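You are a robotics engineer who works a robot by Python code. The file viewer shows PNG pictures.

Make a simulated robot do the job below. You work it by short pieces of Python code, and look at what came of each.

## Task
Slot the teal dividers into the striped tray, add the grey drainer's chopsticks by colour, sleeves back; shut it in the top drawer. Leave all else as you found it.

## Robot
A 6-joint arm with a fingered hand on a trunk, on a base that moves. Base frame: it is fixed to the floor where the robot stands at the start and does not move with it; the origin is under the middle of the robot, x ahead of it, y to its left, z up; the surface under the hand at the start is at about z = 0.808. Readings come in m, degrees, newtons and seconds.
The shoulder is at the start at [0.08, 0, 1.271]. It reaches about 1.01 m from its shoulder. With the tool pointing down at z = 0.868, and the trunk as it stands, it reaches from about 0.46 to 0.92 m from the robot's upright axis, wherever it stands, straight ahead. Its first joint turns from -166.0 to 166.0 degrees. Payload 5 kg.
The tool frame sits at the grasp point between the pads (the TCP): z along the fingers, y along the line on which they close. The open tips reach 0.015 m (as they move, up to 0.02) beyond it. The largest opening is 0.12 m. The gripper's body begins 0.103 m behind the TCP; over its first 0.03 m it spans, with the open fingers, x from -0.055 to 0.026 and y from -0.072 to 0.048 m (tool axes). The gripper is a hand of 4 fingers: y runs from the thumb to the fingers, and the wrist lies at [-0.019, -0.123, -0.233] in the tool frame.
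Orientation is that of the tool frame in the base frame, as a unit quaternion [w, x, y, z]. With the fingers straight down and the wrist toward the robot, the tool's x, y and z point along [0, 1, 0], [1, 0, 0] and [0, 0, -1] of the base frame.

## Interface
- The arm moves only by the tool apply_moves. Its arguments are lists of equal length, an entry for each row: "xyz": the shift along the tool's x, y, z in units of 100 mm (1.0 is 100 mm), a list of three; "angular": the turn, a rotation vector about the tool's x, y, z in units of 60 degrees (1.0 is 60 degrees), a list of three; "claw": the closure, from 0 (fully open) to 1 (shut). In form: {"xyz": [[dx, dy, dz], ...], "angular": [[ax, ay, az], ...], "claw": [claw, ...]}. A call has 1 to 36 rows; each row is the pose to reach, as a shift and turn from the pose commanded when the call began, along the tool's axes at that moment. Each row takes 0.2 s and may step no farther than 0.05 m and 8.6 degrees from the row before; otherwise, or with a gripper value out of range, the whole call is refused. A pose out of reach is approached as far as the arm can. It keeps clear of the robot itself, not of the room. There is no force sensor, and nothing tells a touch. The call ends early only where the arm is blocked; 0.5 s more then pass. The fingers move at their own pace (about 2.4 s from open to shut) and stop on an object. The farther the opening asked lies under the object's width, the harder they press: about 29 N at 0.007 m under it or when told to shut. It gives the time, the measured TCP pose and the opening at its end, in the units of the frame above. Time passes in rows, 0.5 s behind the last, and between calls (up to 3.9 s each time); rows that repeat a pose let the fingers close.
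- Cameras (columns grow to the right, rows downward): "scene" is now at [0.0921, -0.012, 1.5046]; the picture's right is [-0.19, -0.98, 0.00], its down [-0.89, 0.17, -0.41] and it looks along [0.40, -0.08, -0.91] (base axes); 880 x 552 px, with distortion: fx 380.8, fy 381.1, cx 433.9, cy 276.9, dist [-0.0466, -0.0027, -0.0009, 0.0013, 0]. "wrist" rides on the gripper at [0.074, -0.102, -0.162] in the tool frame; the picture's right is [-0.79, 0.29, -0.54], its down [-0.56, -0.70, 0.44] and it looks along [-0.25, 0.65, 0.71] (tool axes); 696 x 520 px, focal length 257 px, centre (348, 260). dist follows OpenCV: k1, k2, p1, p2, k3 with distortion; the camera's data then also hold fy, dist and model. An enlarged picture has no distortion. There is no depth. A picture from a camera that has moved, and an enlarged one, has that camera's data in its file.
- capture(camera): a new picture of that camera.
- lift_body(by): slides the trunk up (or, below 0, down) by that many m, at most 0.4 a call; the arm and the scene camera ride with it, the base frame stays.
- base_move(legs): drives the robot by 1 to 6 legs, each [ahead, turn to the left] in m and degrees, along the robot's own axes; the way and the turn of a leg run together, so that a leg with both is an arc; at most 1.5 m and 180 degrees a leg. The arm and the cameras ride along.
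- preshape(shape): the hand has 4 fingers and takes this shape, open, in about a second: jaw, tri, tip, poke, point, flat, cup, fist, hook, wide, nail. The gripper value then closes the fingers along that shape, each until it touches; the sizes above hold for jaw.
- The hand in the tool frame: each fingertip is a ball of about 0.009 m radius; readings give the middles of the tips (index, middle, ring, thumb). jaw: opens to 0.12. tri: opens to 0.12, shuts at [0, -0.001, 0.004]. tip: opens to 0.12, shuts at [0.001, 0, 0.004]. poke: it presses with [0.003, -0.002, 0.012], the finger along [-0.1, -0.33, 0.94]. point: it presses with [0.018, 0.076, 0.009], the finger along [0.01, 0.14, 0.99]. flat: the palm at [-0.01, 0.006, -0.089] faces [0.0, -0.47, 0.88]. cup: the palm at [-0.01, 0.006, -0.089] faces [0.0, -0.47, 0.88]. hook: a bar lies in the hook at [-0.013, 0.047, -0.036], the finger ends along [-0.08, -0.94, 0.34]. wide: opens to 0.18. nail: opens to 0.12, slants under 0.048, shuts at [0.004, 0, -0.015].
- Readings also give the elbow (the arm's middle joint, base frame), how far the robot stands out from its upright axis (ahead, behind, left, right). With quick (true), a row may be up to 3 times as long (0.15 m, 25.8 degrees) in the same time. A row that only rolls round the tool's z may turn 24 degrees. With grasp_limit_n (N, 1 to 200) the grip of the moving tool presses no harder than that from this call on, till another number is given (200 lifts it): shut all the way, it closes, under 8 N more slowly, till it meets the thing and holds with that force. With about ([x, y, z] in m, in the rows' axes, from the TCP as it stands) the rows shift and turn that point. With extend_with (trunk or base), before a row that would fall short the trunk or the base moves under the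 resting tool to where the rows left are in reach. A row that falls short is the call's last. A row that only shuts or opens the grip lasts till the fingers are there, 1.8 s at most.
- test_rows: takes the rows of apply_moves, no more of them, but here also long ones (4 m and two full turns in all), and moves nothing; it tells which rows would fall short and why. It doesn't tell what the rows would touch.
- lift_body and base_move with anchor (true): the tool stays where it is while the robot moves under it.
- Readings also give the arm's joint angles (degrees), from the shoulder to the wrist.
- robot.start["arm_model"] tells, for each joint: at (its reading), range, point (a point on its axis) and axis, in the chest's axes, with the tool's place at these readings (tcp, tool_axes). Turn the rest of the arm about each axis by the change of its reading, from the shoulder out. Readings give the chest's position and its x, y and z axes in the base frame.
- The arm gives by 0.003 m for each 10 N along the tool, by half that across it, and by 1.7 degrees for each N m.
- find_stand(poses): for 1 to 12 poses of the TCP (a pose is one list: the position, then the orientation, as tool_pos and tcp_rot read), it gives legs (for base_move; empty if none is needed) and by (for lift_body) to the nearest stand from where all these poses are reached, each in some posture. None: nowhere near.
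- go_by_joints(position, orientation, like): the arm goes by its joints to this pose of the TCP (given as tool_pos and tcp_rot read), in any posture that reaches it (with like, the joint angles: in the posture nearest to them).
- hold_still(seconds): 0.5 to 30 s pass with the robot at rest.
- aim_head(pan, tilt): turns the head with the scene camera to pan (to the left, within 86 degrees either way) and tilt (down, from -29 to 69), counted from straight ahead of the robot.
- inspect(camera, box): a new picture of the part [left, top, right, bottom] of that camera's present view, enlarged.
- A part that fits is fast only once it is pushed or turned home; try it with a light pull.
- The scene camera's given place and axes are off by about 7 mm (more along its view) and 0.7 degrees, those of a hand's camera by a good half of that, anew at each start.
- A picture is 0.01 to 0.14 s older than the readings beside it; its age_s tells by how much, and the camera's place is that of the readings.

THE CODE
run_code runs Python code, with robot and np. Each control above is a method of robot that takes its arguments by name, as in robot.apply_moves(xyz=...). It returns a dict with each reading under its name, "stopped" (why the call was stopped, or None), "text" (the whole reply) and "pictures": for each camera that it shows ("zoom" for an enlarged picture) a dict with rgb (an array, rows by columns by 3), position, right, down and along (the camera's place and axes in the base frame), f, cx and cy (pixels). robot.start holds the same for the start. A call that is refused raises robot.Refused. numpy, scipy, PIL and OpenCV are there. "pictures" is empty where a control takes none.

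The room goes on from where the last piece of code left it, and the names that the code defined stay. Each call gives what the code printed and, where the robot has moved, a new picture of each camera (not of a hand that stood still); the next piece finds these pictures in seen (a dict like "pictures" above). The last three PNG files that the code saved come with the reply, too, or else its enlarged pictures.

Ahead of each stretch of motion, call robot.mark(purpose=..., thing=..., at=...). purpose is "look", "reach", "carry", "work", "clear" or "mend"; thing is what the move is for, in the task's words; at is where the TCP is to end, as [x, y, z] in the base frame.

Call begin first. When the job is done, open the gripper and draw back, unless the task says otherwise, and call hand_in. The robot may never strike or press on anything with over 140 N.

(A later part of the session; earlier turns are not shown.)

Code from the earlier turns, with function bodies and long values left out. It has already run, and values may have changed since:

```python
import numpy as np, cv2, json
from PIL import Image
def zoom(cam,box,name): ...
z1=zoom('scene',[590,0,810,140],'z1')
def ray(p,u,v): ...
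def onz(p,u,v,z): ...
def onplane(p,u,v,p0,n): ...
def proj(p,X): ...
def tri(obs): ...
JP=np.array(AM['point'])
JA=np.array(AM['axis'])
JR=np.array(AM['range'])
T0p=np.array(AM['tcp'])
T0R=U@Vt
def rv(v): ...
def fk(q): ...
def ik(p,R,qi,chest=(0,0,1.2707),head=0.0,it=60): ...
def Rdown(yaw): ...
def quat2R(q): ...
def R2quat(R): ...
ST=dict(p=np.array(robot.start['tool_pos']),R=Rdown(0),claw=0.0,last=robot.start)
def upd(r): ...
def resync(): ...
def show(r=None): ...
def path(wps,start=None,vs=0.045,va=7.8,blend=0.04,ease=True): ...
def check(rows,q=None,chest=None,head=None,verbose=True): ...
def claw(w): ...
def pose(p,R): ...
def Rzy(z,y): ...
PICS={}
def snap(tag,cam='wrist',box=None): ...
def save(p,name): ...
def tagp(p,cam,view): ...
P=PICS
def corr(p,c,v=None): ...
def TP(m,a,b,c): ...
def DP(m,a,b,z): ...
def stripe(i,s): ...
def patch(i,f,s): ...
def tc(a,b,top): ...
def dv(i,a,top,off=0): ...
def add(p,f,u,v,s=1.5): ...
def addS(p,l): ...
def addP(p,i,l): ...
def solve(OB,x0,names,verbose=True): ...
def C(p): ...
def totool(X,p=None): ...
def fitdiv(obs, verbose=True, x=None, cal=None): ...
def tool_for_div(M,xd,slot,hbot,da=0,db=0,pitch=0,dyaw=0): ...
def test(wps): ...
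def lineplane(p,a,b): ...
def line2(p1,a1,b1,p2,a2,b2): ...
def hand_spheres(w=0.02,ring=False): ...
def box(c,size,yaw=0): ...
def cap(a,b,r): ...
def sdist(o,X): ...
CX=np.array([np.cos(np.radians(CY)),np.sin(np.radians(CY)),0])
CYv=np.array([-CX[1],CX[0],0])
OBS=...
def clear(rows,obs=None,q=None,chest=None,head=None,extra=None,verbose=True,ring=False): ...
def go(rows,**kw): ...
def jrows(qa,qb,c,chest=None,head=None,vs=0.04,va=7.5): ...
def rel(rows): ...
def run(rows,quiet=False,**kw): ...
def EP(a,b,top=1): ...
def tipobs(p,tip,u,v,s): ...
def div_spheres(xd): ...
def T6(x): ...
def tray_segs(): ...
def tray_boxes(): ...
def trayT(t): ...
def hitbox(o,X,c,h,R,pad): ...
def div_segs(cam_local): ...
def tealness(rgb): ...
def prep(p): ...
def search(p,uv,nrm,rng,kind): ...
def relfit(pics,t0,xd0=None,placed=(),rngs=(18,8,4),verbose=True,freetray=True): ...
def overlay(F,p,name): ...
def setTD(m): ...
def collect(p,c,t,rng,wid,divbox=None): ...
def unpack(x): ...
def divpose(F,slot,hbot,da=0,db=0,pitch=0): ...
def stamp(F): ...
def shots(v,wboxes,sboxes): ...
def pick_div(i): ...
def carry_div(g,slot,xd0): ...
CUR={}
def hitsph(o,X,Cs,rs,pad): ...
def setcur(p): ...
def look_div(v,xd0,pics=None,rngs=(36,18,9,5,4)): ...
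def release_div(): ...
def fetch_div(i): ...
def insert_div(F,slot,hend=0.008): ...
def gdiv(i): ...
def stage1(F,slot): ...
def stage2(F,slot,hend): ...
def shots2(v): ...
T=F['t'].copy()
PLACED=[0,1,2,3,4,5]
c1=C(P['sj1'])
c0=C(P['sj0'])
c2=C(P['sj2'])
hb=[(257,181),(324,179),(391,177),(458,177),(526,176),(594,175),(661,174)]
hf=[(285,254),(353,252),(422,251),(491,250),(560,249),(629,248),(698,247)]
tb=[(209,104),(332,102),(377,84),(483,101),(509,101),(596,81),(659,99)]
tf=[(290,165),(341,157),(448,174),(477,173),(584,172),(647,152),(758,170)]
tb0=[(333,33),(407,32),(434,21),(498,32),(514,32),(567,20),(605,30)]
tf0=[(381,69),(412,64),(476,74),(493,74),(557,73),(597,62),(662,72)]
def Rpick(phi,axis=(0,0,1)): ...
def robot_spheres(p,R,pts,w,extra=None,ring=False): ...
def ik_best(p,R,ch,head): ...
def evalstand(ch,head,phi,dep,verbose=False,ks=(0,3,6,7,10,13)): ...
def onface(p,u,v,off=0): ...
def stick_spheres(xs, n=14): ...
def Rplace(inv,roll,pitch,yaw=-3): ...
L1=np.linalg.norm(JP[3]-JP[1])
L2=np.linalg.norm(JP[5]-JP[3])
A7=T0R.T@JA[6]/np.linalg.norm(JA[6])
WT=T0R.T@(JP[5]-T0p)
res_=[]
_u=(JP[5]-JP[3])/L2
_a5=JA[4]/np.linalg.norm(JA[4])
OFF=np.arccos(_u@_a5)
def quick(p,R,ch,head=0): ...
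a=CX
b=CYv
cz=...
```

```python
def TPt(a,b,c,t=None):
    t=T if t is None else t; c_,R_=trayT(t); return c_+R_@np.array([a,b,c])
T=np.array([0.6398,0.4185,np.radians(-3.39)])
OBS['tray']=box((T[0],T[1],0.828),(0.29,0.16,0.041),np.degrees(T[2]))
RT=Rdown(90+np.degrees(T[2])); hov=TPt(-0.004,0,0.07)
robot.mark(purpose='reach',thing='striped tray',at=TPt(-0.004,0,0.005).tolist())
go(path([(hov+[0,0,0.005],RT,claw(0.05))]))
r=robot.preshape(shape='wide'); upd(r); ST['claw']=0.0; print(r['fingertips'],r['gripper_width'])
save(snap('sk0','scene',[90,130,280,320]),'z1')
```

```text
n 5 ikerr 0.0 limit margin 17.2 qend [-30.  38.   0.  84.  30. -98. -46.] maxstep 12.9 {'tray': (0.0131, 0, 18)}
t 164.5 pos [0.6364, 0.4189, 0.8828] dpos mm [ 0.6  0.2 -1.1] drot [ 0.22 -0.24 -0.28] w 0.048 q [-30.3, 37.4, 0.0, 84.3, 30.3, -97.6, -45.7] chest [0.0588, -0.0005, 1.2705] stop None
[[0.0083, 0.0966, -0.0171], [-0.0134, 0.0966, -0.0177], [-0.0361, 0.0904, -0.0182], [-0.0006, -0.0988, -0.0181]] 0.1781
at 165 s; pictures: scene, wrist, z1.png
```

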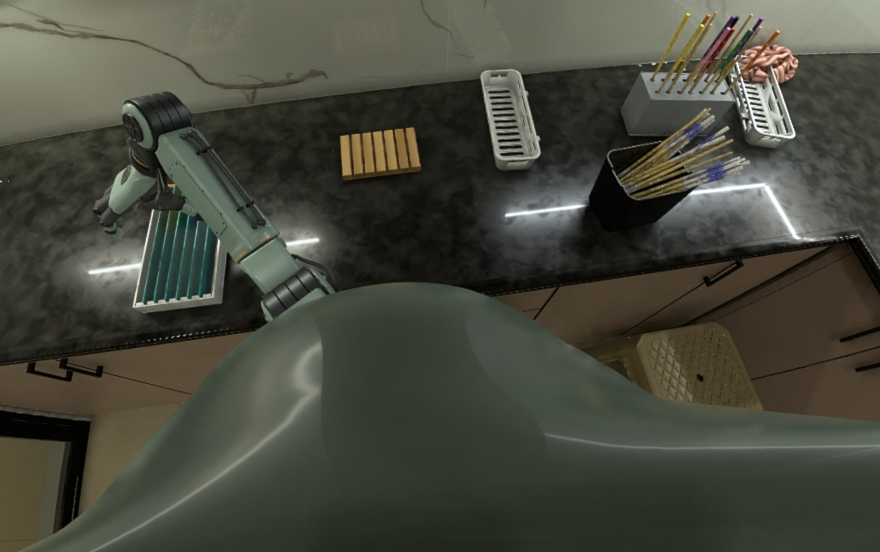

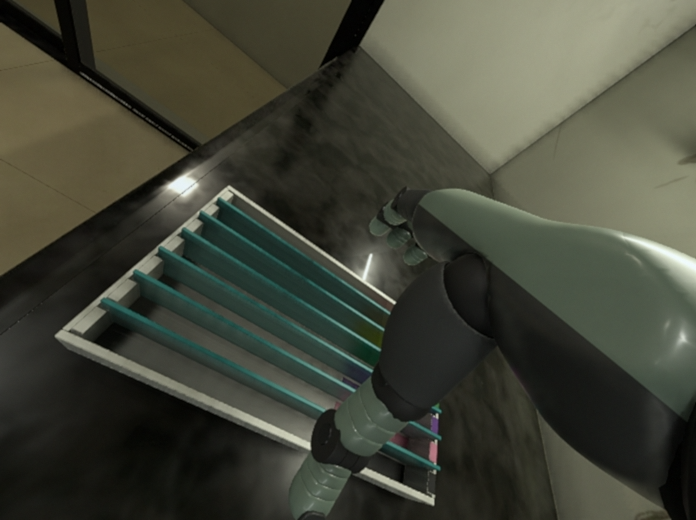

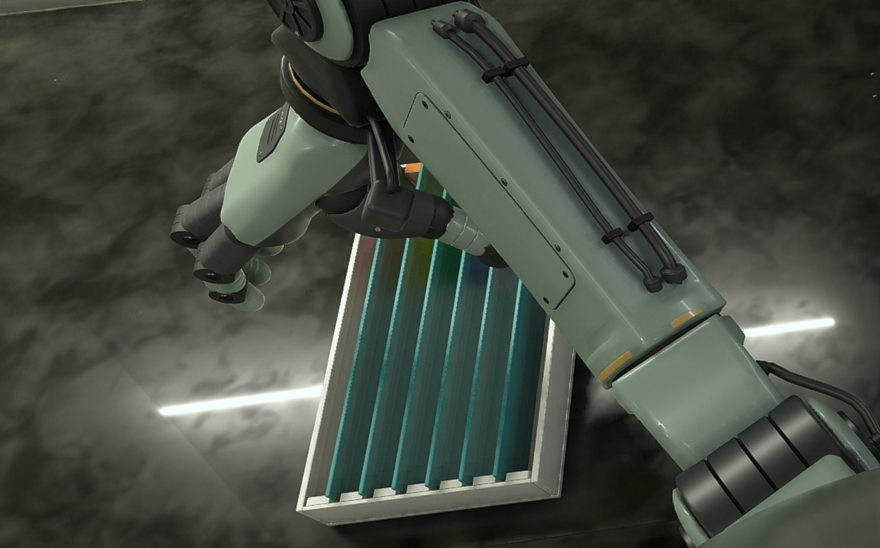

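```python
gt=TPt(-0.004,0.0033,0.0112)
rows=path([(gt+[0,0,0.035],RT,0.0,0.02),(gt,RT,0.0,0.012)])
run(rows,grasp_limit_n=18)
run([(gt,RT,0.04),(TPt(-0.004,0.001,0.0112),RT,0.08),(TPt(-0.004,0.001,0.0112),RT,1.0)]); print(ST['last']['fingertips'])
save(snap('wl0','wrist',[250,380,430,520]),'z1'); save(snap('sl0','scene',[100,170,260,320]),'z2')
```

```text
t 167.1 pos [0.637, 0.4199, 0.8208] dpos mm [ 1.  -2.1  0.7] drot [-0.01 -0.23 -0.28] w 0.1793 q [-30.5, 34.5, 0.0, 78.4, 29.8, -90.0, -49.8] chest [0.0584, -0.0006, 1.2705] stop None
t 168.4 pos [0.6377, 0.4185, 0.823] dpos mm [ 1.8 -1.2  2.9] drot [-0.47 -0.22 -0.16] w 0.1727 q [-30.4, 34.5, 0.0, 78.7, 29.5, -90.5, -49.8] chest [0.0571, -0.001, 1.2717] stop None
[[0.008, 0.0932, -0.0152], [-0.014, 0.0941, -0.0146], [-0.036, 0.0918, -0.0152], [0.0005, -0.0954, -0.0153]]
at 168 s; pictures: scene, wrist, z1.png, z2.png
```

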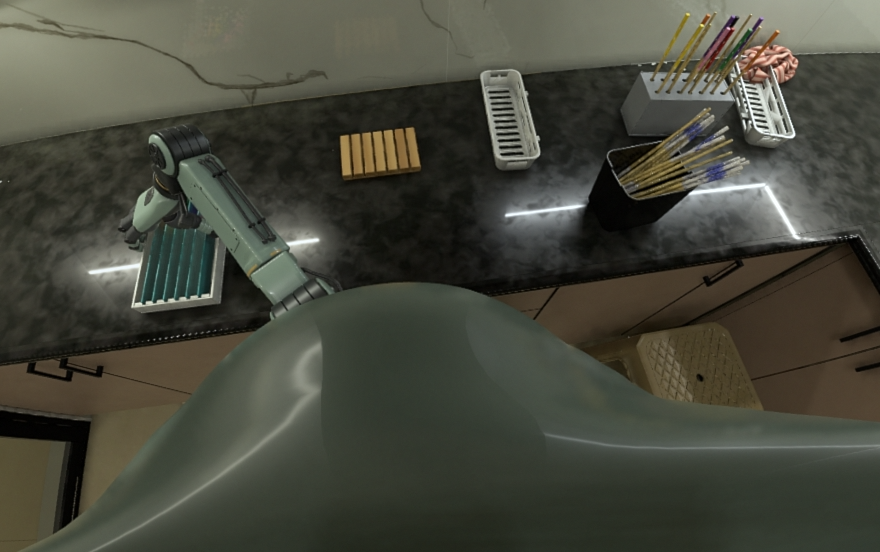

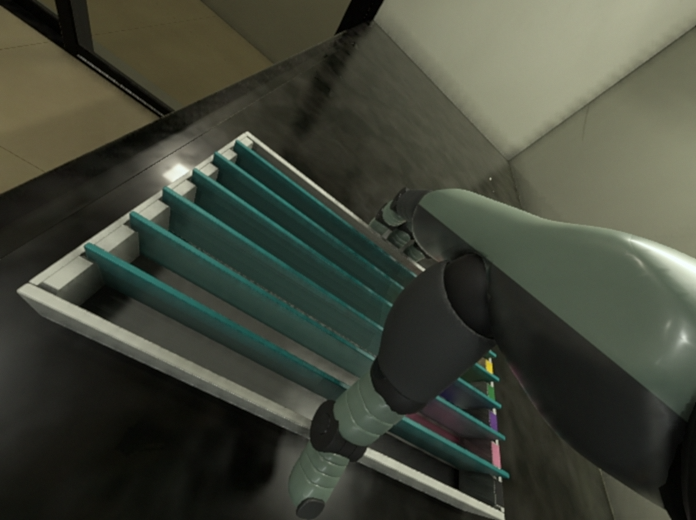

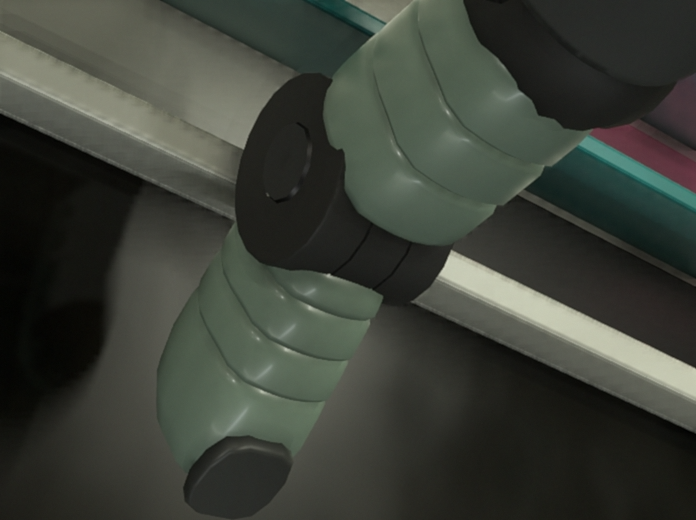

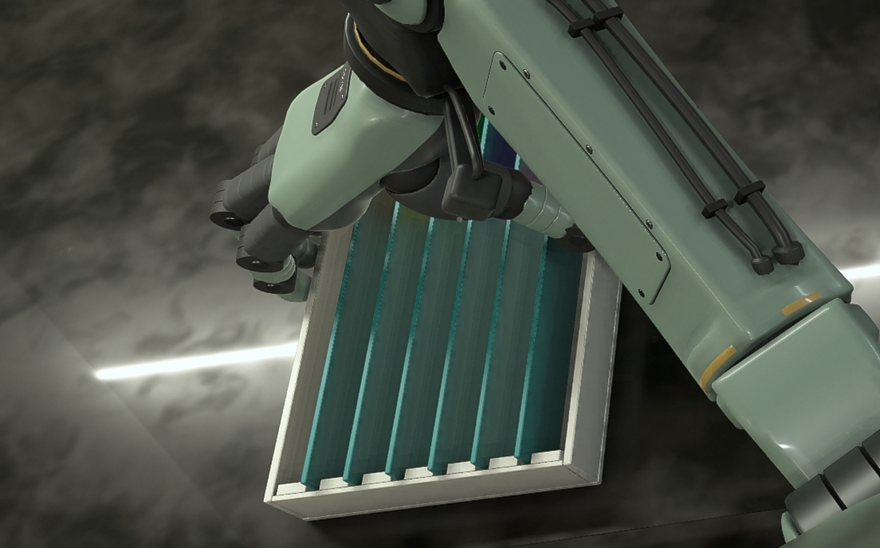

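```python
X,e=tri([(C(P['wl0']),287,162),(C(P['sl0']),574,240)]); print('thumb dip cap',totool(X),e)
p=snap('wl1','wrist',[350,170,466,257]); save(p,'z1'); p2=snap('sl1','scene',[105,205,175,260]); save(p2,'z2')
F=relfit([P['sl0'],snap('wl2','wrist',[0,110,300,335])],T,None,placed=PLACED,rngs=(36,18,9,5)); print('tray in tool',totool(TPt(0,0.0796,0.0317,F['t'])),totool(TPt(0,-0.0796,0.0317,F['t'])))
```

```text
thumb dip cap [ 0.0121 -0.0745 -0.0341] [0.0003651585723071302, 0.0003651585723073279]
{('scene', 'wo'): (50, 0.01), ('scene', 'wb'): (29, 0.03), ('scene', 'eb'): (50, 0.01), ('wrist', 'wo'): (16, 0.03), ('wrist', 'eo'): (32, 0.08), ('wrist', 'wb'): (5, 0.15)}
tray [0.6403 0.4211] -3.43 views [ 0.2  0.2 -0.2 -0.2 -0.5 -0.1 -0.3 -0.2 -0.3 -0.4  0.1  0.1]
tray in tool [-0.0023  0.0822 -0.0183] [-0.0027 -0.077  -0.017 ]
at 168 s; pictures: z1.png, z2.png
```

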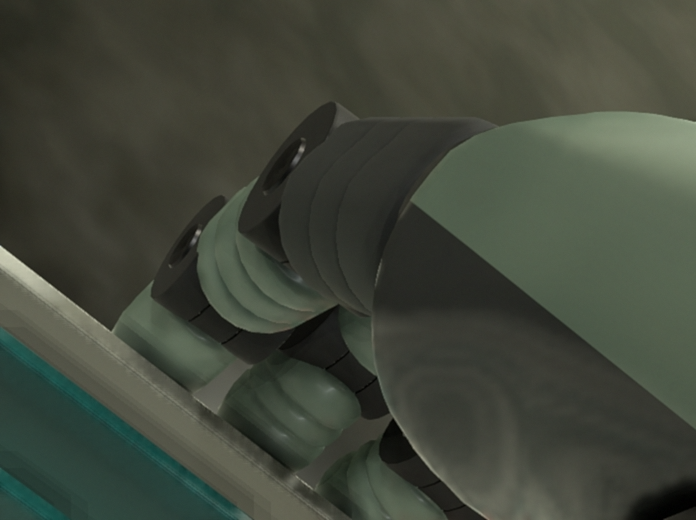

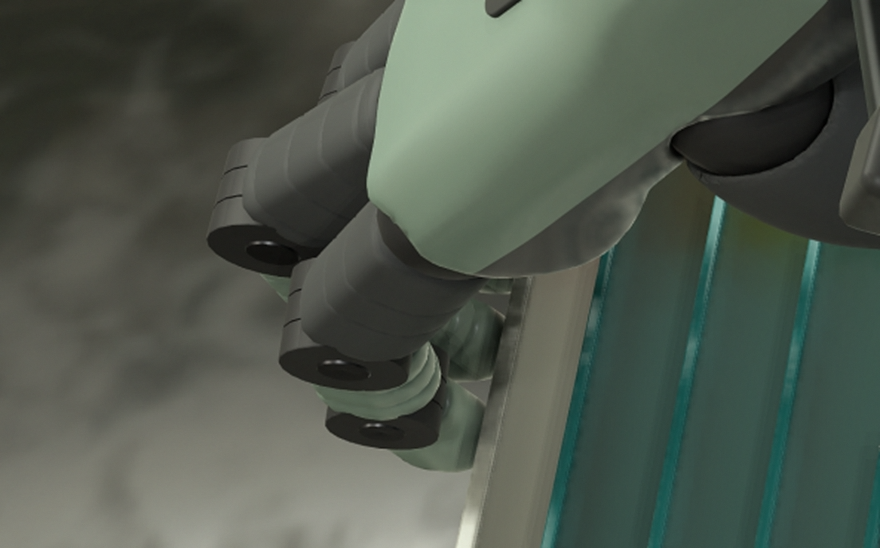

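```python
T=F['t'].copy()
X,e=tri([(C(P['wl1']),186,244),(C(P['sl1']),382,431)]); print('index dip cap',totool(X),e)
TGT=np.array([0.581,0.045,np.radians(-2.8)])
robot.mark(purpose='carry',thing='striped tray',at=[0.578,0.044,0.822])
r=robot.lift_body(by=0.055,anchor=True); upd(r); show(); print(r['fingertips'])
d=np.r_[TGT[:2]-T[:2],0]; R2=rv([0,0,TGT[2]-T[2]])@ST['R']; p0=ST['p'].copy()
rows=path([(p0+[d[0],-0.21,0],R2,1.0),(p0+d,R2,1.0)],vs=0.028)
e,b,qs=clear(rows,obs={'stand':OBS['stand']}); print(qs[:,5].min())
```

```text
index dip cap [ 0.0193  0.0896 -0.0333] [0.0004718137424488323, 0.0004718137424489058]
t 170.0 pos [0.6377, 0.4185, 0.8229] dpos mm [ 1.8 -1.2  2.8] drot [-0.47 -0.22 -0.16] w 0.1726 q [-30.4, 32.7, 0.0, 72.4, 29.8, -83.5, -53.9] chest [0.0582, -0.0004, 1.3273] stop None
[[0.008, 0.0932, -0.0152], [-0.014, 0.0941, -0.0146], [-0.0359, 0.0909, -0.0143], [-0.0005, -0.0938, -0.0153]]
n 16 ikerr 0.0 limit margin 0.6 qend [  10.   14.    0.  102.   41. -114.  -79.] maxstep 4.6 {}
-114.35261391587309
at 170 s; pictures: scene, wrist
```

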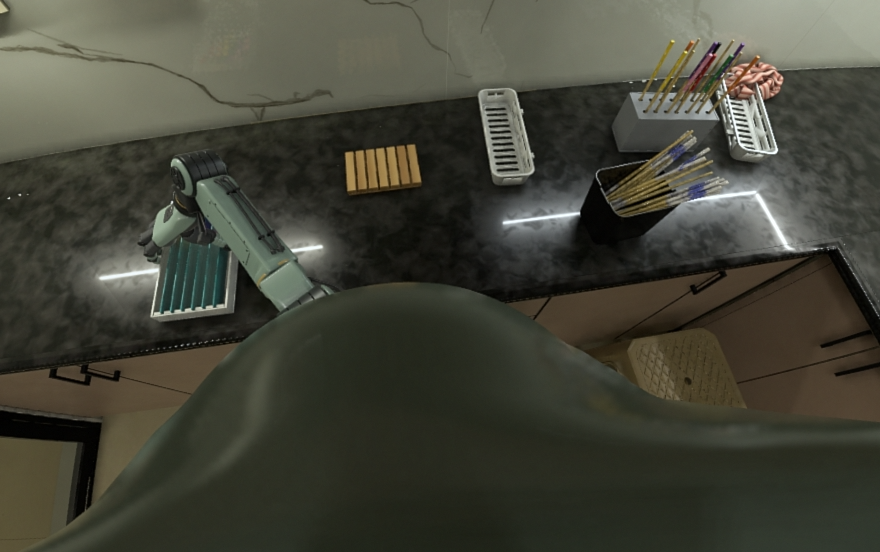

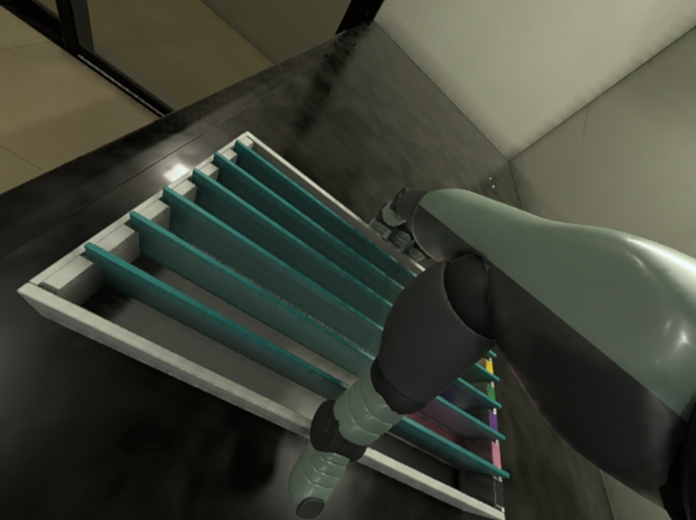

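```python
TGT=np.array([0.582,0.075,np.radians(-2.8)])
d=np.r_[TGT[:2]-T[:2],0]; R2=rv([0,0,TGT[2]-T[2]])@ST['R']
rows=path([(p0+[d[0],-0.21,0],R2,1.0),(p0+d,R2,1.0)],vs=0.026)
go(rows,obs={'stand':OBS['stand']},grasp_limit_n=12); print(ST['last']['fingertips'])
save(snap('wm0','wrist',[0,110,300,335]),'z1')
F=relfit([P['wm0']],TGT,None,placed=PLACED,rngs=(60,36,18,9,5))
```

```text
n 16 ikerr 0.0 limit margin 2.7 qend [   6.   13.    0.  102.   40. -112.  -76.] maxstep 4.3 {}
t 173.7 pos [0.5781, 0.0741, 0.8225] dpos mm [0.5 0.5 2.4] drot [-0.23 -0.11  0.24] w 0.1685 q [5.9, 13.6, 0.0, 102.6, 40.3, -112.6, -76.3] chest [0.0583, -0.0002, 1.3262] stop None
[[0.0079, 0.0934, -0.0137], [-0.0153, 0.0944, -0.0131], [-0.0361, 0.0923, -0.015], [-0.0003, -0.0944, -0.014]]
{('wrist', 'wo'): (15, 0.03), ('wrist', 'eo'): (31, 0.02), ('wrist', 'wb'): (7, 0.01)}
tray [0.5816 0.0777] -2.69 views [ 0.  -0.  -0.5 -0.4 -0.1 -0. ]
at 174 s; pictures: scene, wrist, z1.png
```

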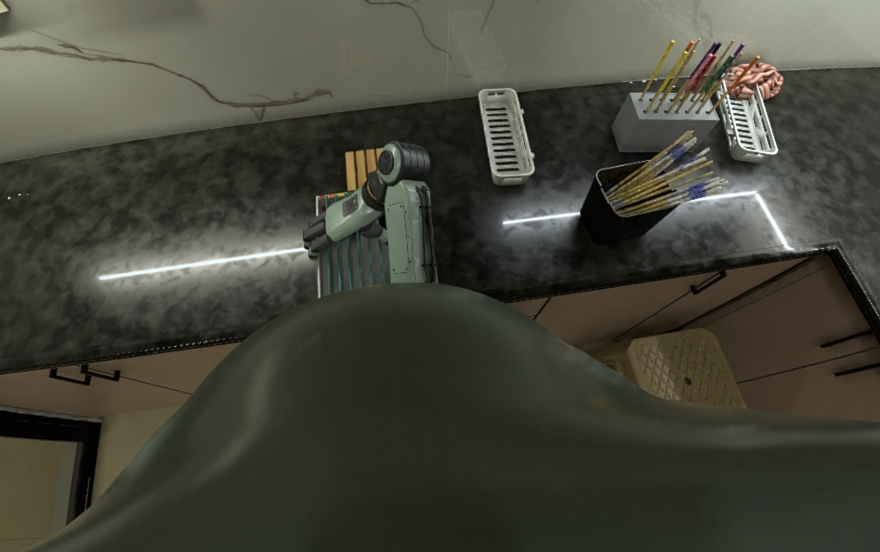

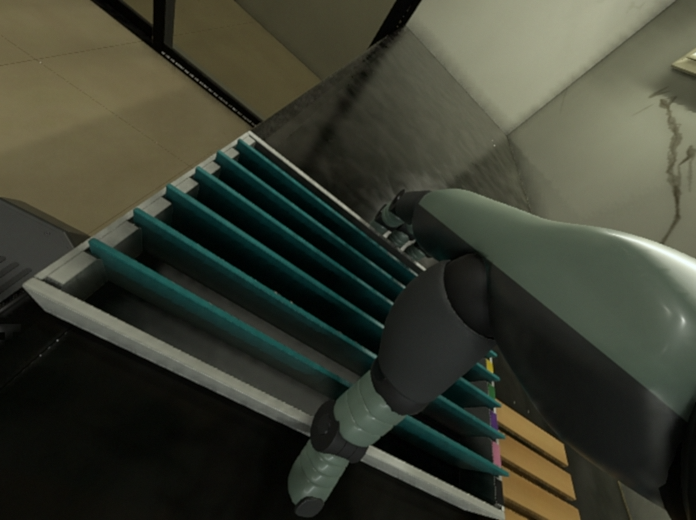

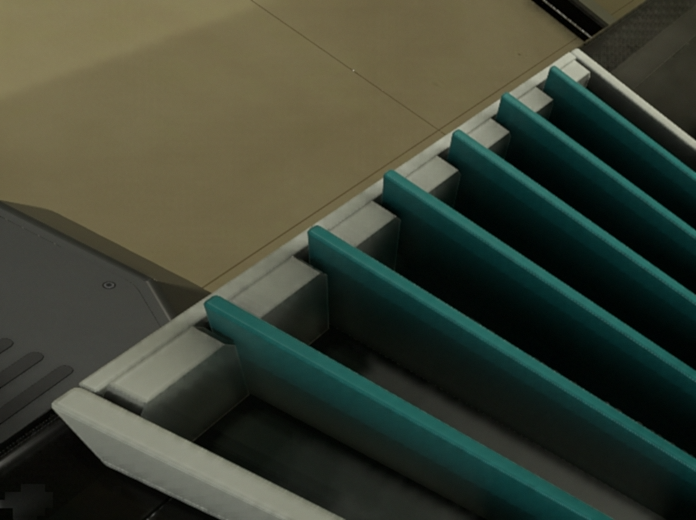

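```python
T=F['t'].copy(); OBS['tray']=box((T[0],T[1],0.828),(0.29,0.16,0.041),np.degrees(T[2]))
p1=ST['p'].copy(); R1=ST['R'].copy()
robot.mark(purpose='clear',thing='striped tray',at=(p1+[0.03,0,0.09]).tolist())
rows=[(p1+[0,0.001,0.002],R1,0.0),(p1+[0,0.003,0.004],R1,0.0)]
rows+=path([(p1+[0.003,0.004,0.03],rv([0,np.radians(-5),0])@R1,0.0,0.012),(p1+[0.035,0,0.09],rv([0,np.radians(-20),0])@R1,0.0)],start=rows[-1])
go(rows,obs={'stand':OBS['stand']})
r=robot.preshape(shape='tri'); upd(r); ST['claw']=0.0
robot.mark(purpose='reach',thing="grey drainer's chopsticks",at=[0.79,-0.58,1.02])
bx,by,bh=ST['chest'][0],ST['chest'][1],ST['head']; dx,dy=0.071-bx,-0.205-by; a1=np.degrees(np.arctan2(dy,dx))
r=robot.base_move(legs=[[0,float(a1-bh)],[float(np.hypot(dx,dy)),0],[0,float(-2.7-a1)]],anchor=True); upd(r); print(r['text']); resync()
```

```text
n 9 ikerr 0.0 limit margin 2.3 qend [   7.   13.    0.  118.   42. -109.  -79.] maxstep 3.9 {}
t 175.8 pos [0.6118, 0.0743, 0.9096] dpos mm [-0.8  0.7 -0.5] drot [-0.26  0.08  0.04] w 0.179 q [6.6, 13.1, 0.0, 118.4, 41.7, -108.8, -78.7] chest [0.0588, -0.0006, 1.3262] stop None
time: 205.3
tool_pos: [0.6166, 0.0666, 0.9104]
tcp_rot: [0.173, 0.032, 0.984, 0.005]
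gripper_width: 0.1175
shape: tri
fingertips: [[0.0109, 0.0679, 0.0038], [-0.0102, 0.0685, 0.0041], [-0.0329, -0.008, -0.0654], [-0.0004, -0.0702, 0.0027]]
joint angles: [-24.4, 14.7, 0.0, 115.7, 26.8, -95.5, -60.9]
elbow: [0.2837, -0.1588, 0.9449]
trunk travel left (down, up): [-0.606, 0.234]
robot x, y, heading: [0.0743, -0.2013, -3.1]
stands out: [0.566, 0.296, 0.394, 0.338]
chest position: [0.0726, -0.2029, 1.3265]
chest axes: [[0.9983, -0.058, 0.0], [0.058, 0.9983, -0.0001], [0.0, 0.0001, 1.0]]
head pan, tilt: [-11.1, 65.7]
at 205 s; pictures: scene, wrist
```

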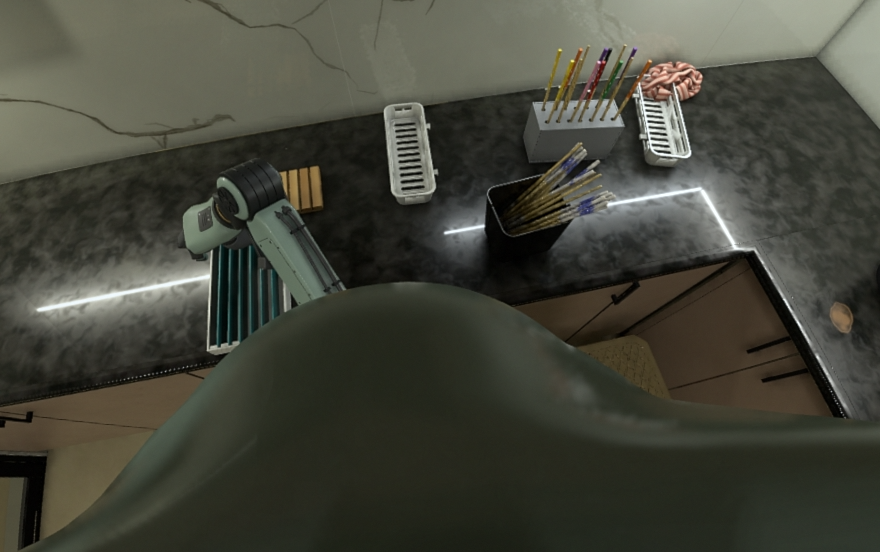

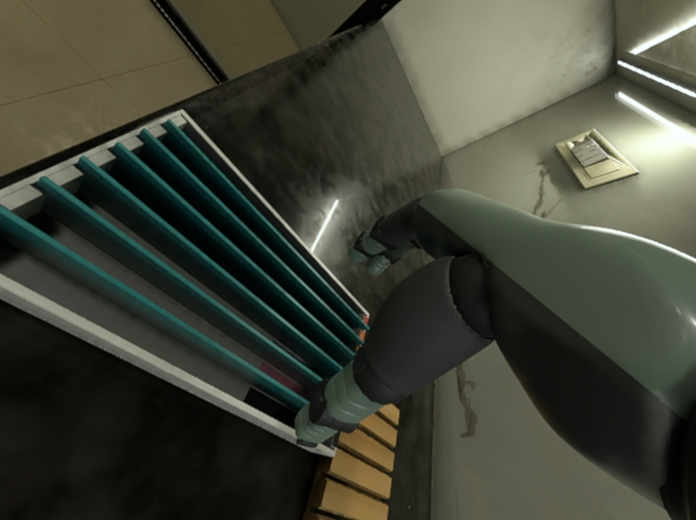

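```python
save(snap('sn0','scene',[535,40,660,118]),'z1'); save(snap('sn1','scene',[515,85,640,168]),'z2'); save(snap('sn2','scene',[475,130,635,260]),'z3'); snap('sn3','scene',[190,220,330,360]); snap('wn0','wrist',[0,90,380,470])
```

```text
at 205 s; pictures: z1.png, z2.png, z3.png
```

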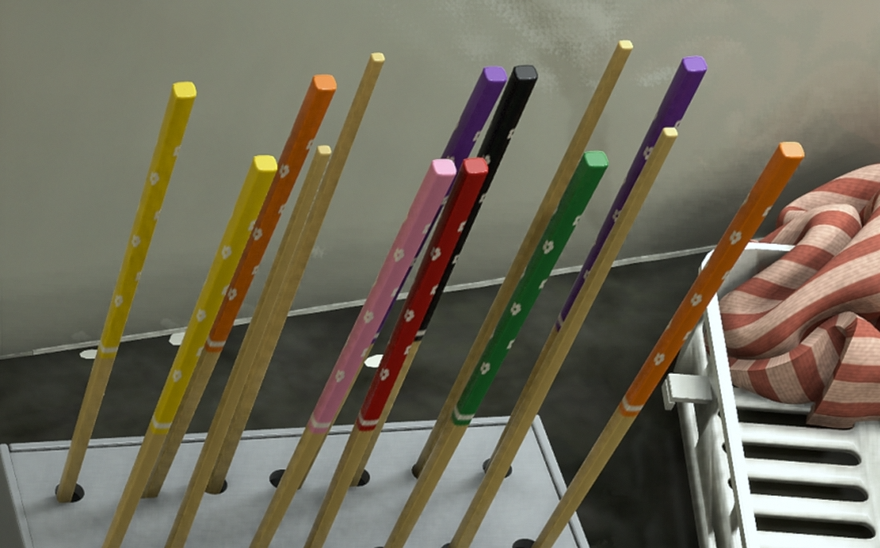

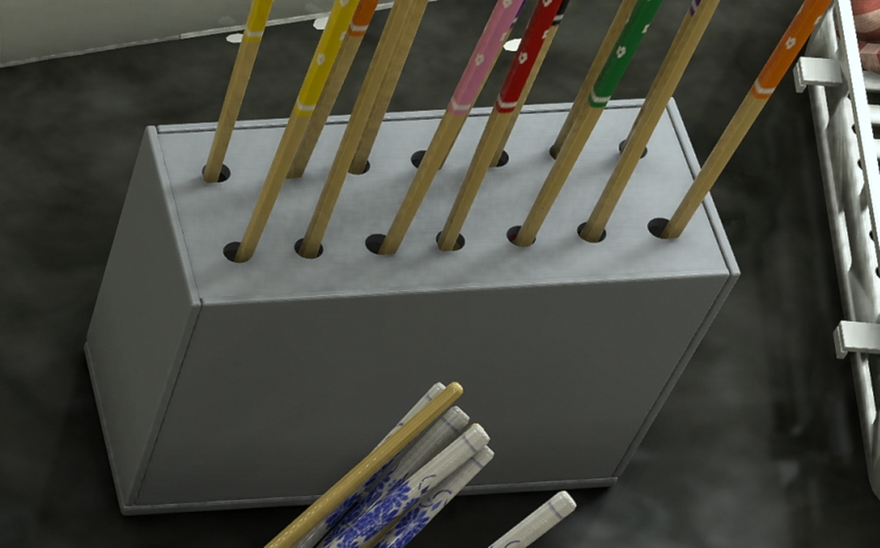

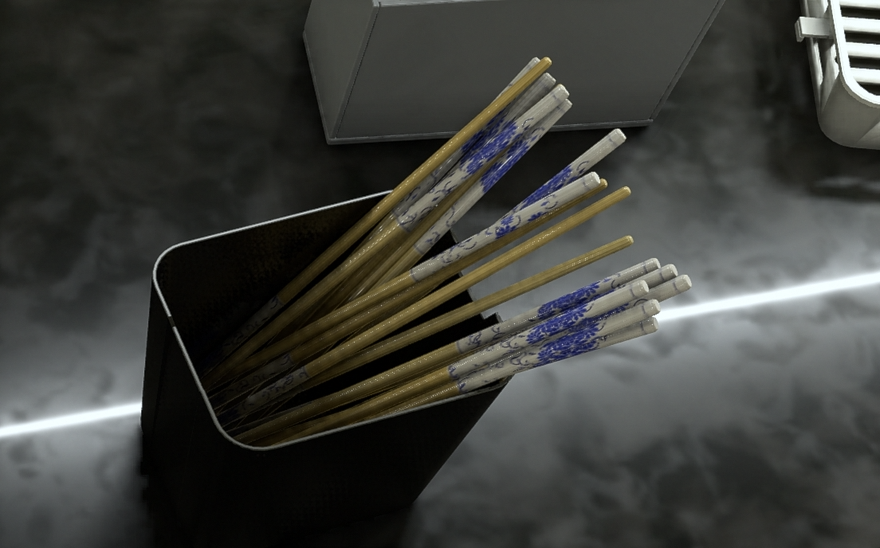

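```python
n0=C(P['sn0']); n1=C(P['sn1']); n2=C(P['sn2'])
tn=[(184,89),(324,82),(377,57),(494,73),(525,72),(625,45),(694,63),(265,162),(324,150),(443,166),(476,165),(595,158),(670,132),(791,149)]
R_=[tri([(n0,*a),(c0,*b),(cz,*c)]) for a,b,c in zip(tn,tb+tf,tb0+tf0)]
for X,e in R_: print(X,np.round(np.array(e)*1e3,1))
hn=[(216,173),(286,169),(356,165),(426,161),(495,157),(564,153),(633,149),(238,252),(309,248),(380,244),(451,240),(521,236),(591,232),(662,228)]
H_=[tri([(n1,*a),(c1,*b)]) for a,b in zip(hn,hb+hf)]
for X,e in H_[::3]: print('hole',X,np.round(np.array(e)*1e3,1))
print('bottom corner',tri([(n1,122,514),(c1,106,521)]))
print('sleeve end',tri([(n0,109,356),(c0,64,361)]),tri([(n0,628,416),(c0,527,427)]))
print('holder',[tri([(n2,*a),(c2,*b)])[0] for a,b in [((546,62),(568,66)),((562,91),(581,95)),((619,135),(639,135)),((627,191),(655,185))]])
CUR.clear(); F=relfit([P['sn3'],P['wn0']],T,None,placed=PLACED,rngs=(36,18,9,5)); overlay(F,P['sn3'],'z1'); overlay(F,P['wn0'],'z2')
```

```text
Traceback (most recent call last):
  File "code90", line 4, in <module>
    R_=[tri([(n0,*a),(c0,*b),(cz,*c)]) for a,b,c in zip(tn,tb+tf,tb0+tf0)]
        ~~~^^^^^^^^^^^^^^^^^^^^^^^^^^^
  File "code2", line 27, in tri
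    o,d=ray(p,u,v); M=np.eye(3)-np.outer(d,d); A+=M;b+=M@o; rs.append((o,M))
        ~~~^^^^^^^
  File "code2", line 4, in ray
    f=p['f']; fy=p.get('fy',f)
      ~^^^^^
TypeError: 'float' object is not subscriptable
at 205 s; pictures: none, as the robot has not moved
```

```python
cZ=C(z1); c0=C(P['sj0']); c1=C(P['sj1']); c2=C(P['sj2'])
R_=[tri([(n0,*a),(c0,*b),(cZ,*c)]) for a,b,c in zip(tn,tb+tf,tb0+tf0)]
for X,e in R_: print(X,np.round(np.array(e)*1e3,1))
hn=[(216,173),(286,169),(356,165),(426,161),(495,157),(564,153),(633,149),(238,252),(309,248),(380,244),(451,240),(521,236),(591,232),(662,228)]
H_=[tri([(n1,*a),(c1,*b)]) for a,b in zip(hn,hb+hf)]
for X,e in H_[::3]: print('hole',X,np.round(np.array(e)*1e3,1))
print('bottom corner',tri([(n1,122,514),(c1,106,521)]))
print('sleeve end',tri([(n0,109,356),(c0,64,361)]),tri([(n0,628,416),(c0,527,427)]))
print('holder',[tri([(n2,*a),(c2,*b)])[0] for a,b in [((546,62),(568,66)),((562,91),(581,95)),((619,135),(639,135)),((627,191),(655,185))]])
CUR.clear(); F=relfit([P['sn3'],P['wn0']],T,None,placed=PLACED,rngs=(36,18,9,5)); overlay(F,P['sn3'],'z1'); overlay(F,P['wn0'],'z2')
```

```text
[ 0.7985 -0.6417  1.0722] [0.6 0.2 0.4]
[ 0.7912 -0.6837  1.0722] [0.7 0.3 0.5]
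[ 0.797  -0.7033  1.0727] [0.6 0.2 0.7]
[ 0.7814 -0.7347  1.0723] [0.3 0.2 0.3]
[ 0.7807 -0.7449  1.0716] [0.4 0.2 0.3]
[ 0.7831 -0.7783  1.0729] [0.6 0.2 0.4]
[ 0.7707 -0.7952  1.0723] [0.5 0.  0.4]
[ 0.7616 -0.6521  1.0724] [0.5 0.3 0.2]
[ 0.7619 -0.6708  1.0727] [0.5 0.2 0.3]
[ 0.7473 -0.7024  1.0721] [0.5 0.2 0.4]
[ 0.7459 -0.7123  1.0719] [0.7 0.4 0.5]
[ 0.7385 -0.7466  1.0727] [0.5 0.3 0.6]
[ 0.7434 -0.7732  1.0729] [0.5 0.4 0.1]
[ 0.7277 -0.8042  1.0729] [0.6 0.3 0.6]
hole [ 0.8041 -0.6509  0.9168] [0.4 0.4]
hole [ 0.793  -0.7301  0.9146] [0.7 0.7]
hole [ 0.7778 -0.8056  0.9162] [0.5 0.5]
hole [ 0.7569 -0.6962  0.9161] [0.5 0.5]
hole [ 0.7416 -0.7713  0.9178] [0.4 0.4]
bottom corner (array([ 0.7459, -0.619 ,  0.8075]), [0.00035730768593500304, 0.0003573076859347974])
sleeve end (array([ 0.7991, -0.6458,  0.9784]), [0.0004129606689663116, 0.00041296066896643854]) (array([ 0.7307, -0.8023,  0.9774]), [0.00037500624479727424, 0.0003750062447968019])
holder [array([ 0.6108, -0.6263,  1.0088]), array([ 0.5981, -0.6314,  1.002 ]), array([ 0.5688, -0.6465,  1.0011]), array([ 0.5369, -0.6349,  1.0032])]
{('scene', 'wo'): (52, 1.85), ('scene', 'eb'): (10, 0.94), ('wrist', 'wo'): (77, 0.05), ('wrist', 'eo'): (32, 0.37), ('wrist', 'wb'): (76, 0.49), ('wrist', 'pa'): (12, 2.51), ('wrist', 'st'): (4, 0.05)}
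tray [0.5817 0.0762] -3.74 views [  0.1  -0.2  -0.   -0.6  -3.3   2.   -0.1   0.2  -0.4  -0.2   1.3 -18.4]
at 205 s; pictures: z1.png, z2.png
```

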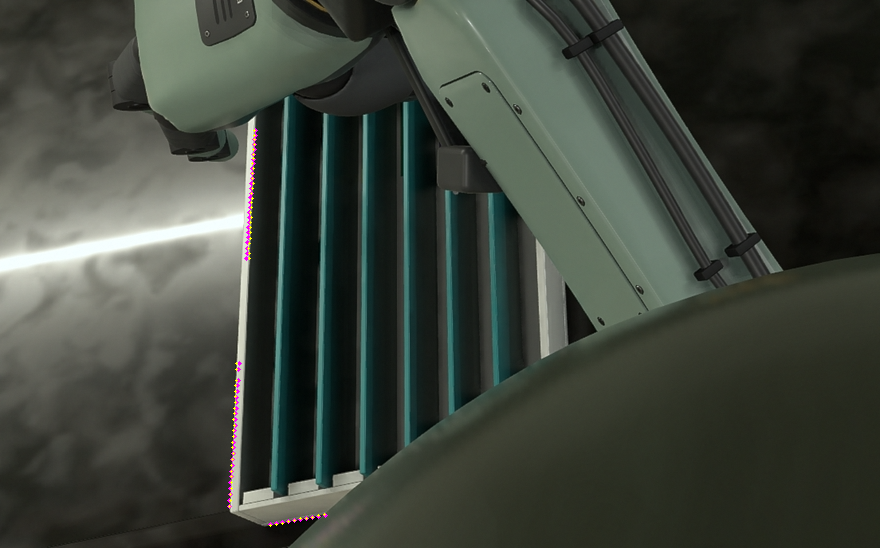

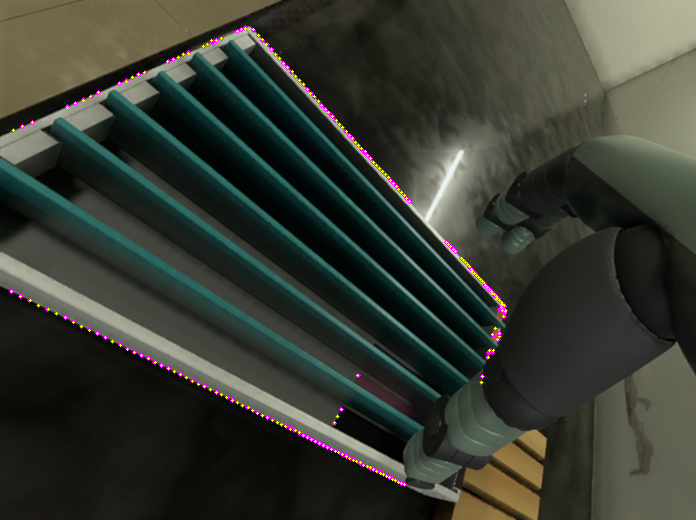

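```python
F=relfit([P['wn0']],T,None,placed=PLACED,rngs=(36,18,9,5)); T=F['t'].copy()
OBS['tray']=box((T[0],T[1],0.828),(0.29,0.16,0.041),np.degrees(T[2]))
TOPS=np.array([onz(n0,*a,1.0724)*0.5+X*0.5 for a,(X,e) in zip(tn,R_)]); TOPS[:,2]=1.0724
HOLES=np.array([onz(n1,*a,0.9165) for a in hn])
COL=['yellow','orange','?','purple','black','?','purple','yellow','?','pink','red','green','?','orange']
LANE=dict(red=0,orange=1,yellow=2,green=3,purple=4,pink=5,black=6)
def axis(k):
    d=(TOPS[k]-HOLES[k])[:2]; h=HOLES[k].copy(); h[:2]+=d*0.2; a=TOPS[k]-h; return a/np.linalg.norm(a)
def stickcap(k): return cap(TOPS[k],TOPS[k]-axis(k)*0.16,0.0042 if COL[k]!='?' else 0.003)
ZG=0.0043
def grasp(k,phi,dep):
    a=axis(k); R=Rpick(phi,a); return TOPS[k]-a*dep-R@np.array([0,-0.0006,ZG]),R,a
def hand_clear(k,rem,phi,dep,w=0.015):
    g,R,a=grasp(k,phi,dep); H=hand_spheres(w); H[18:21,3]+=0.001; m=1
    for off in (np.zeros(3),-R[:,2]*0.012,-R[:,2]*0.025,a*0.02,a*0.045):
        X=(R@H[:,:3].T).T+g+off
        for j in rem:
            if j!=k: m=min(m,(sdist(stickcap(j),X)-H[:,3]).min())
    return m
rem=list(range(14)); ORDER=[]; PHI={}
while rem:
    c=[(min(hand_clear(k,rem,phi,0.065),0.008)-abs(phi+99)*1e-4,k,phi) for k in rem for phi in (-87,-91,-95,-99,-103,-107)]
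    s,k,phi=max(c); ORDER.append(k); PHI[k]=phi; print(k,COL[k],phi,round(hand_clear(k,rem,phi,0.065)*1e3,1),'lean',np.degrees(np.arccos(axis(k)[2])).round(1)); rem.remove(k)
```

```text
{('wrist', 'wo'): (77, 0.17), ('wrist', 'eo'): (32, 0.11), ('wrist', 'wb'): (75, 0.71), ('wrist', 'pa'): (12, 2.51), ('wrist', 'st'): (4, 0.18)}
tray [0.5799 0.0778] -2.63 views [ 0.  -0.  -0.4 -0.5  1.2 -0. ]
0 yellow -99 8.3 lean 3.3
7 yellow -99 10.4 lean 2.5
8 ? -87 3.8 lean 0.5
1 orange -95 8.7 lean 3.3
2 ? -99 12.8 lean 0.6
9 pink -103 5.6 lean 3.3
10 red -99 10.5 lean 3.3
3 purple -99 5.2 lean 3.2
4 black -99 9.2 lean 3.3
11 green -99 13.8 lean 2.4
5 ? -107 8.0 lean 0.6
12 ? -99 7.9 lean 0.5
6 purple -99 12.0 lean 3.5
13 orange -99 1000.0 lean 3.5
at 205 s; pictures: none, as the robot has not moved
```

```python
p=snap('cur_s','scene');save(p,'z1')
p=snap('cur_w','wrist');save(p,'z2')
save(P['sn0'],'z3')
print(P is PICS, tn)
```

```text
True [(184, 89), (324, 82), (377, 57), (494, 73), (525, 72), (625, 45), (694, 63), (265, 162), (324, 150), (443, 166), (476, 165), (595, 158), (670, 132), (791, 149)]
at 205 s; pictures: z1.png, z2.png, z3.png
```

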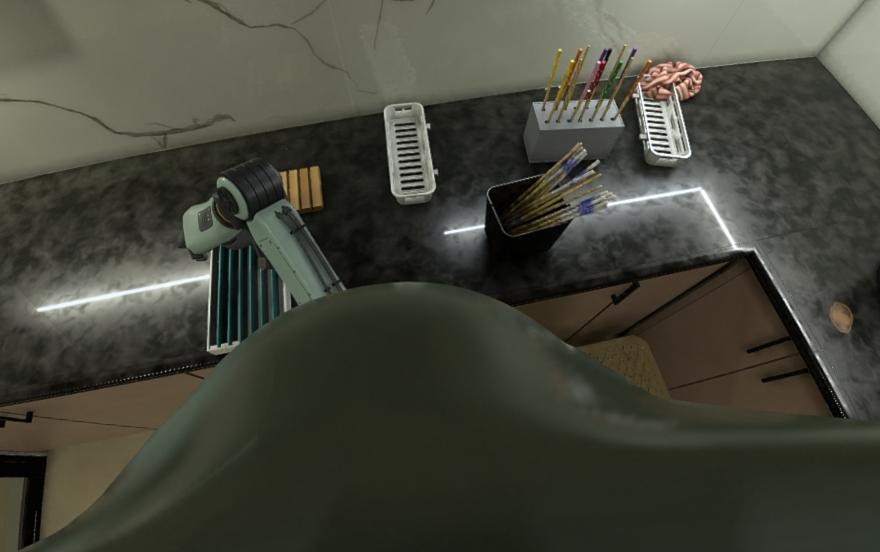

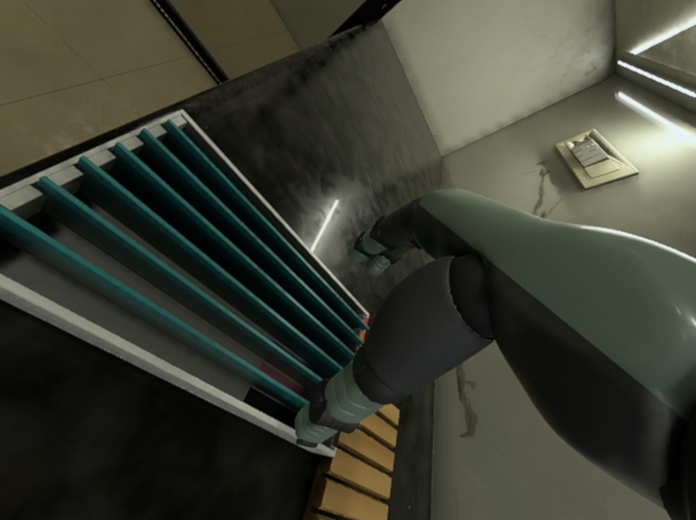

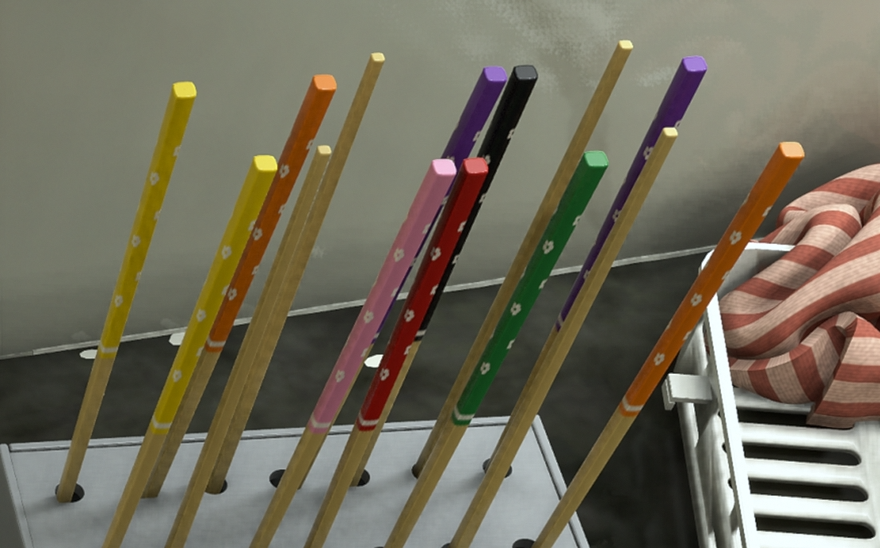

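```python
print(JR)
REM=list(range(14))
def obs_now(skip=None):
    o=dict(OBS)
    for j in REM:
        if j!=skip: o['st%d'%j]=stickcap(j)
    return o
k=0; g,Rg,ax=grasp(k,PHI[k],0.065)
pre2=g-Rg[:,2]*0.09; pre1=g-Rg[:,2]*0.03
qb=ik_best(pre2,Rg,ST['chest'],ST['head']); print(g,qb)
up=ST['p']+np.array([0,-0.01,0.04]); qa,e,_=ik(up,ST['R'],ST['q'],ST['chest'],ST['head']); print(qa,e)
for name,qs_ in (('direct',ST['q']),('up',qa)):
    J=jrows(qs_,qb,claw(0.015))
    for p_,R_,c_ in J: print(p_.round(3),end=' ')
    print()
    wps=([(up,None,0.1)] if name=='up' else [])+[(p_,R_,min(claw(0.015),0.2+0.12*i)) for i,(p_,R_,c_) in enumerate(J)]+[(pre1,Rg,claw(0.015),0.03)]
    rows=path(wps); clear(rows,obs=obs_now())
```

```text
[[-164.  164.]
 [ -66.  124.]
 [   0.    0.]
 [   2.  147.]
 [-164.  164.]
 [-115.  115.]
 [-172.  172.]]
[ 0.8012 -0.6406  1.0073] [  5.9242  31.1219   0.      67.0704 -87.8936 -52.7233  -7.5747]
[ -22.8967   17.6462    0.      119.5474   28.1321 -101.9543  -58.6672] 9.47159132634003e-06
[0.666 0.021 0.893] [ 0.708 -0.034  0.88 ] [ 0.742 -0.093  0.871] [ 0.768 -0.156  0.868] [ 0.787 -0.219  0.871] [ 0.8   -0.281  0.88 ] [ 0.807 -0.34   0.894] [ 0.81  -0.394  0.912] [ 0.811 -0.443  0.933] [ 0.812 -0.485  0.957] [ 0.813 -0.521  0.981] [ 0.815 -0.552  1.003] 
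n 21 ikerr 0.0 limit margin 19.9 qend [ 12.  32.   0.  67. -87. -47.  -8.] maxstep 8.9 {'counter': (0.0339, 7, 0), 'tray': (0.0086, 4, 0), 'stand': (0.019, 6, 0), 'basket': (-0.0017, 10, 0), 'st0': (0.0202, 20, 0), 'st7': (0.0318, 20, 18)}
[0.666 0.012 0.932] [ 0.709 -0.041  0.916] [ 0.743 -0.099  0.905] [ 0.77  -0.161  0.898] [ 0.788 -0.225  0.897] [ 0.8   -0.287  0.902] [ 0.806 -0.346  0.912] [ 0.809 -0.4    0.926] [ 0.81  -0.448  0.945] [ 0.81  -0.489  0.965] [ 0.812 -0.524  0.985] [ 0.815 -0.552  1.003] 
n 22 ikerr 0.0 limit margin 15.3 qend [ 12.  32.   0.  67. -87. -47.  -8.] maxstep 9.0 {'tray': (0.0438, 5, 0), 'basket': (0.0198, 11, 0), 'st0': (0.0202, 21, 0), 'st7': (0.0318, 21, 18)}
at 205 s; pictures: none, as the robot has not moved
```

```python
def transit(qa,qb,ca,cb=None,bump=0.05,n=12,pull=0.0):
    J=jrows(qa,qb,ca); cb=ca if cb is None else cb; out=[]
    for i,(p_,R_,c_) in enumerate(J):
        s=(i+1)/len(J); out.append((p_+np.array([-pull,0,bump])*np.sin(np.pi*s),R_,ca+(cb-ca)*min(1,s*1.25)))
    return out
wps=[(up,None,0.05)]+transit(qa,qb,0.05,claw(0.016),bump=0.05)+[(pre1,Rg,claw(0.016),0.03)]
rows=path(wps); e,b,qs=clear(rows,obs=obs_now())
robot.mark(purpose='reach',thing='yellow chopstick in the grey drainer',at=[float(x) for x in g])
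r=go(rows,obs=obs_now(),grasp_limit_n=4); print(r['fingertips'])
p=snap('k0w');save(p,'z1')
p=snap('k0s','scene',[515,30,675,130]);save(p,'z2')
for t in ('k0w','k0s'): print(t,proj(C(P[t]),np.array([TOPS[0],TOPS[0]-axis(0)*0.094,HOLES[0],TOPS[7]])).round(1))
```

```text
n 22 ikerr 0.0 limit margin 14.2 qend [ 12.  32.   0.  67. -87. -47.  -8.] maxstep 9.6 {'basket': (0.0311, 18, 34), 'st0': (0.0205, 21, 0), 'st7': (0.0316, 21, 18)}
n 22 ikerr 0.0 limit margin 14.2 qend [ 12.  32.   0.  67. -87. -47.  -8.] maxstep 9.6 {'basket': (0.0311, 18, 34), 'st0': (0.0205, 21, 0), 'st7': (0.0316, 21, 18)}
t 210.2 pos [0.8062, -0.6106, 1.0051] dpos mm [ 0.3  0.4 -0.9] drot [-0.05  0.07  0.04] w 0.0157 q [11.6, 31.6, 0.0, 66.6, -86.8, -47.0, -8.0] chest [0.0728, -0.203, 1.3265] stop None
[[0.011, 0.017, 0.005], [-0.0122, 0.0165, 0.0047], [-0.0329, -0.008, -0.0654], [0.0001, -0.0178, 0.0033]]
k0w [[382.3 367.4]
 [296.7 315.4]
 [229.2 273.5]
 [363.3 408.9]]
k0s [[248.8 126.5]
 [189.7 331.4]
 [159.9 442. ]
 [312.  183.8]]
at 210 s; pictures: scene, wrist, z1.png, z2.png
```

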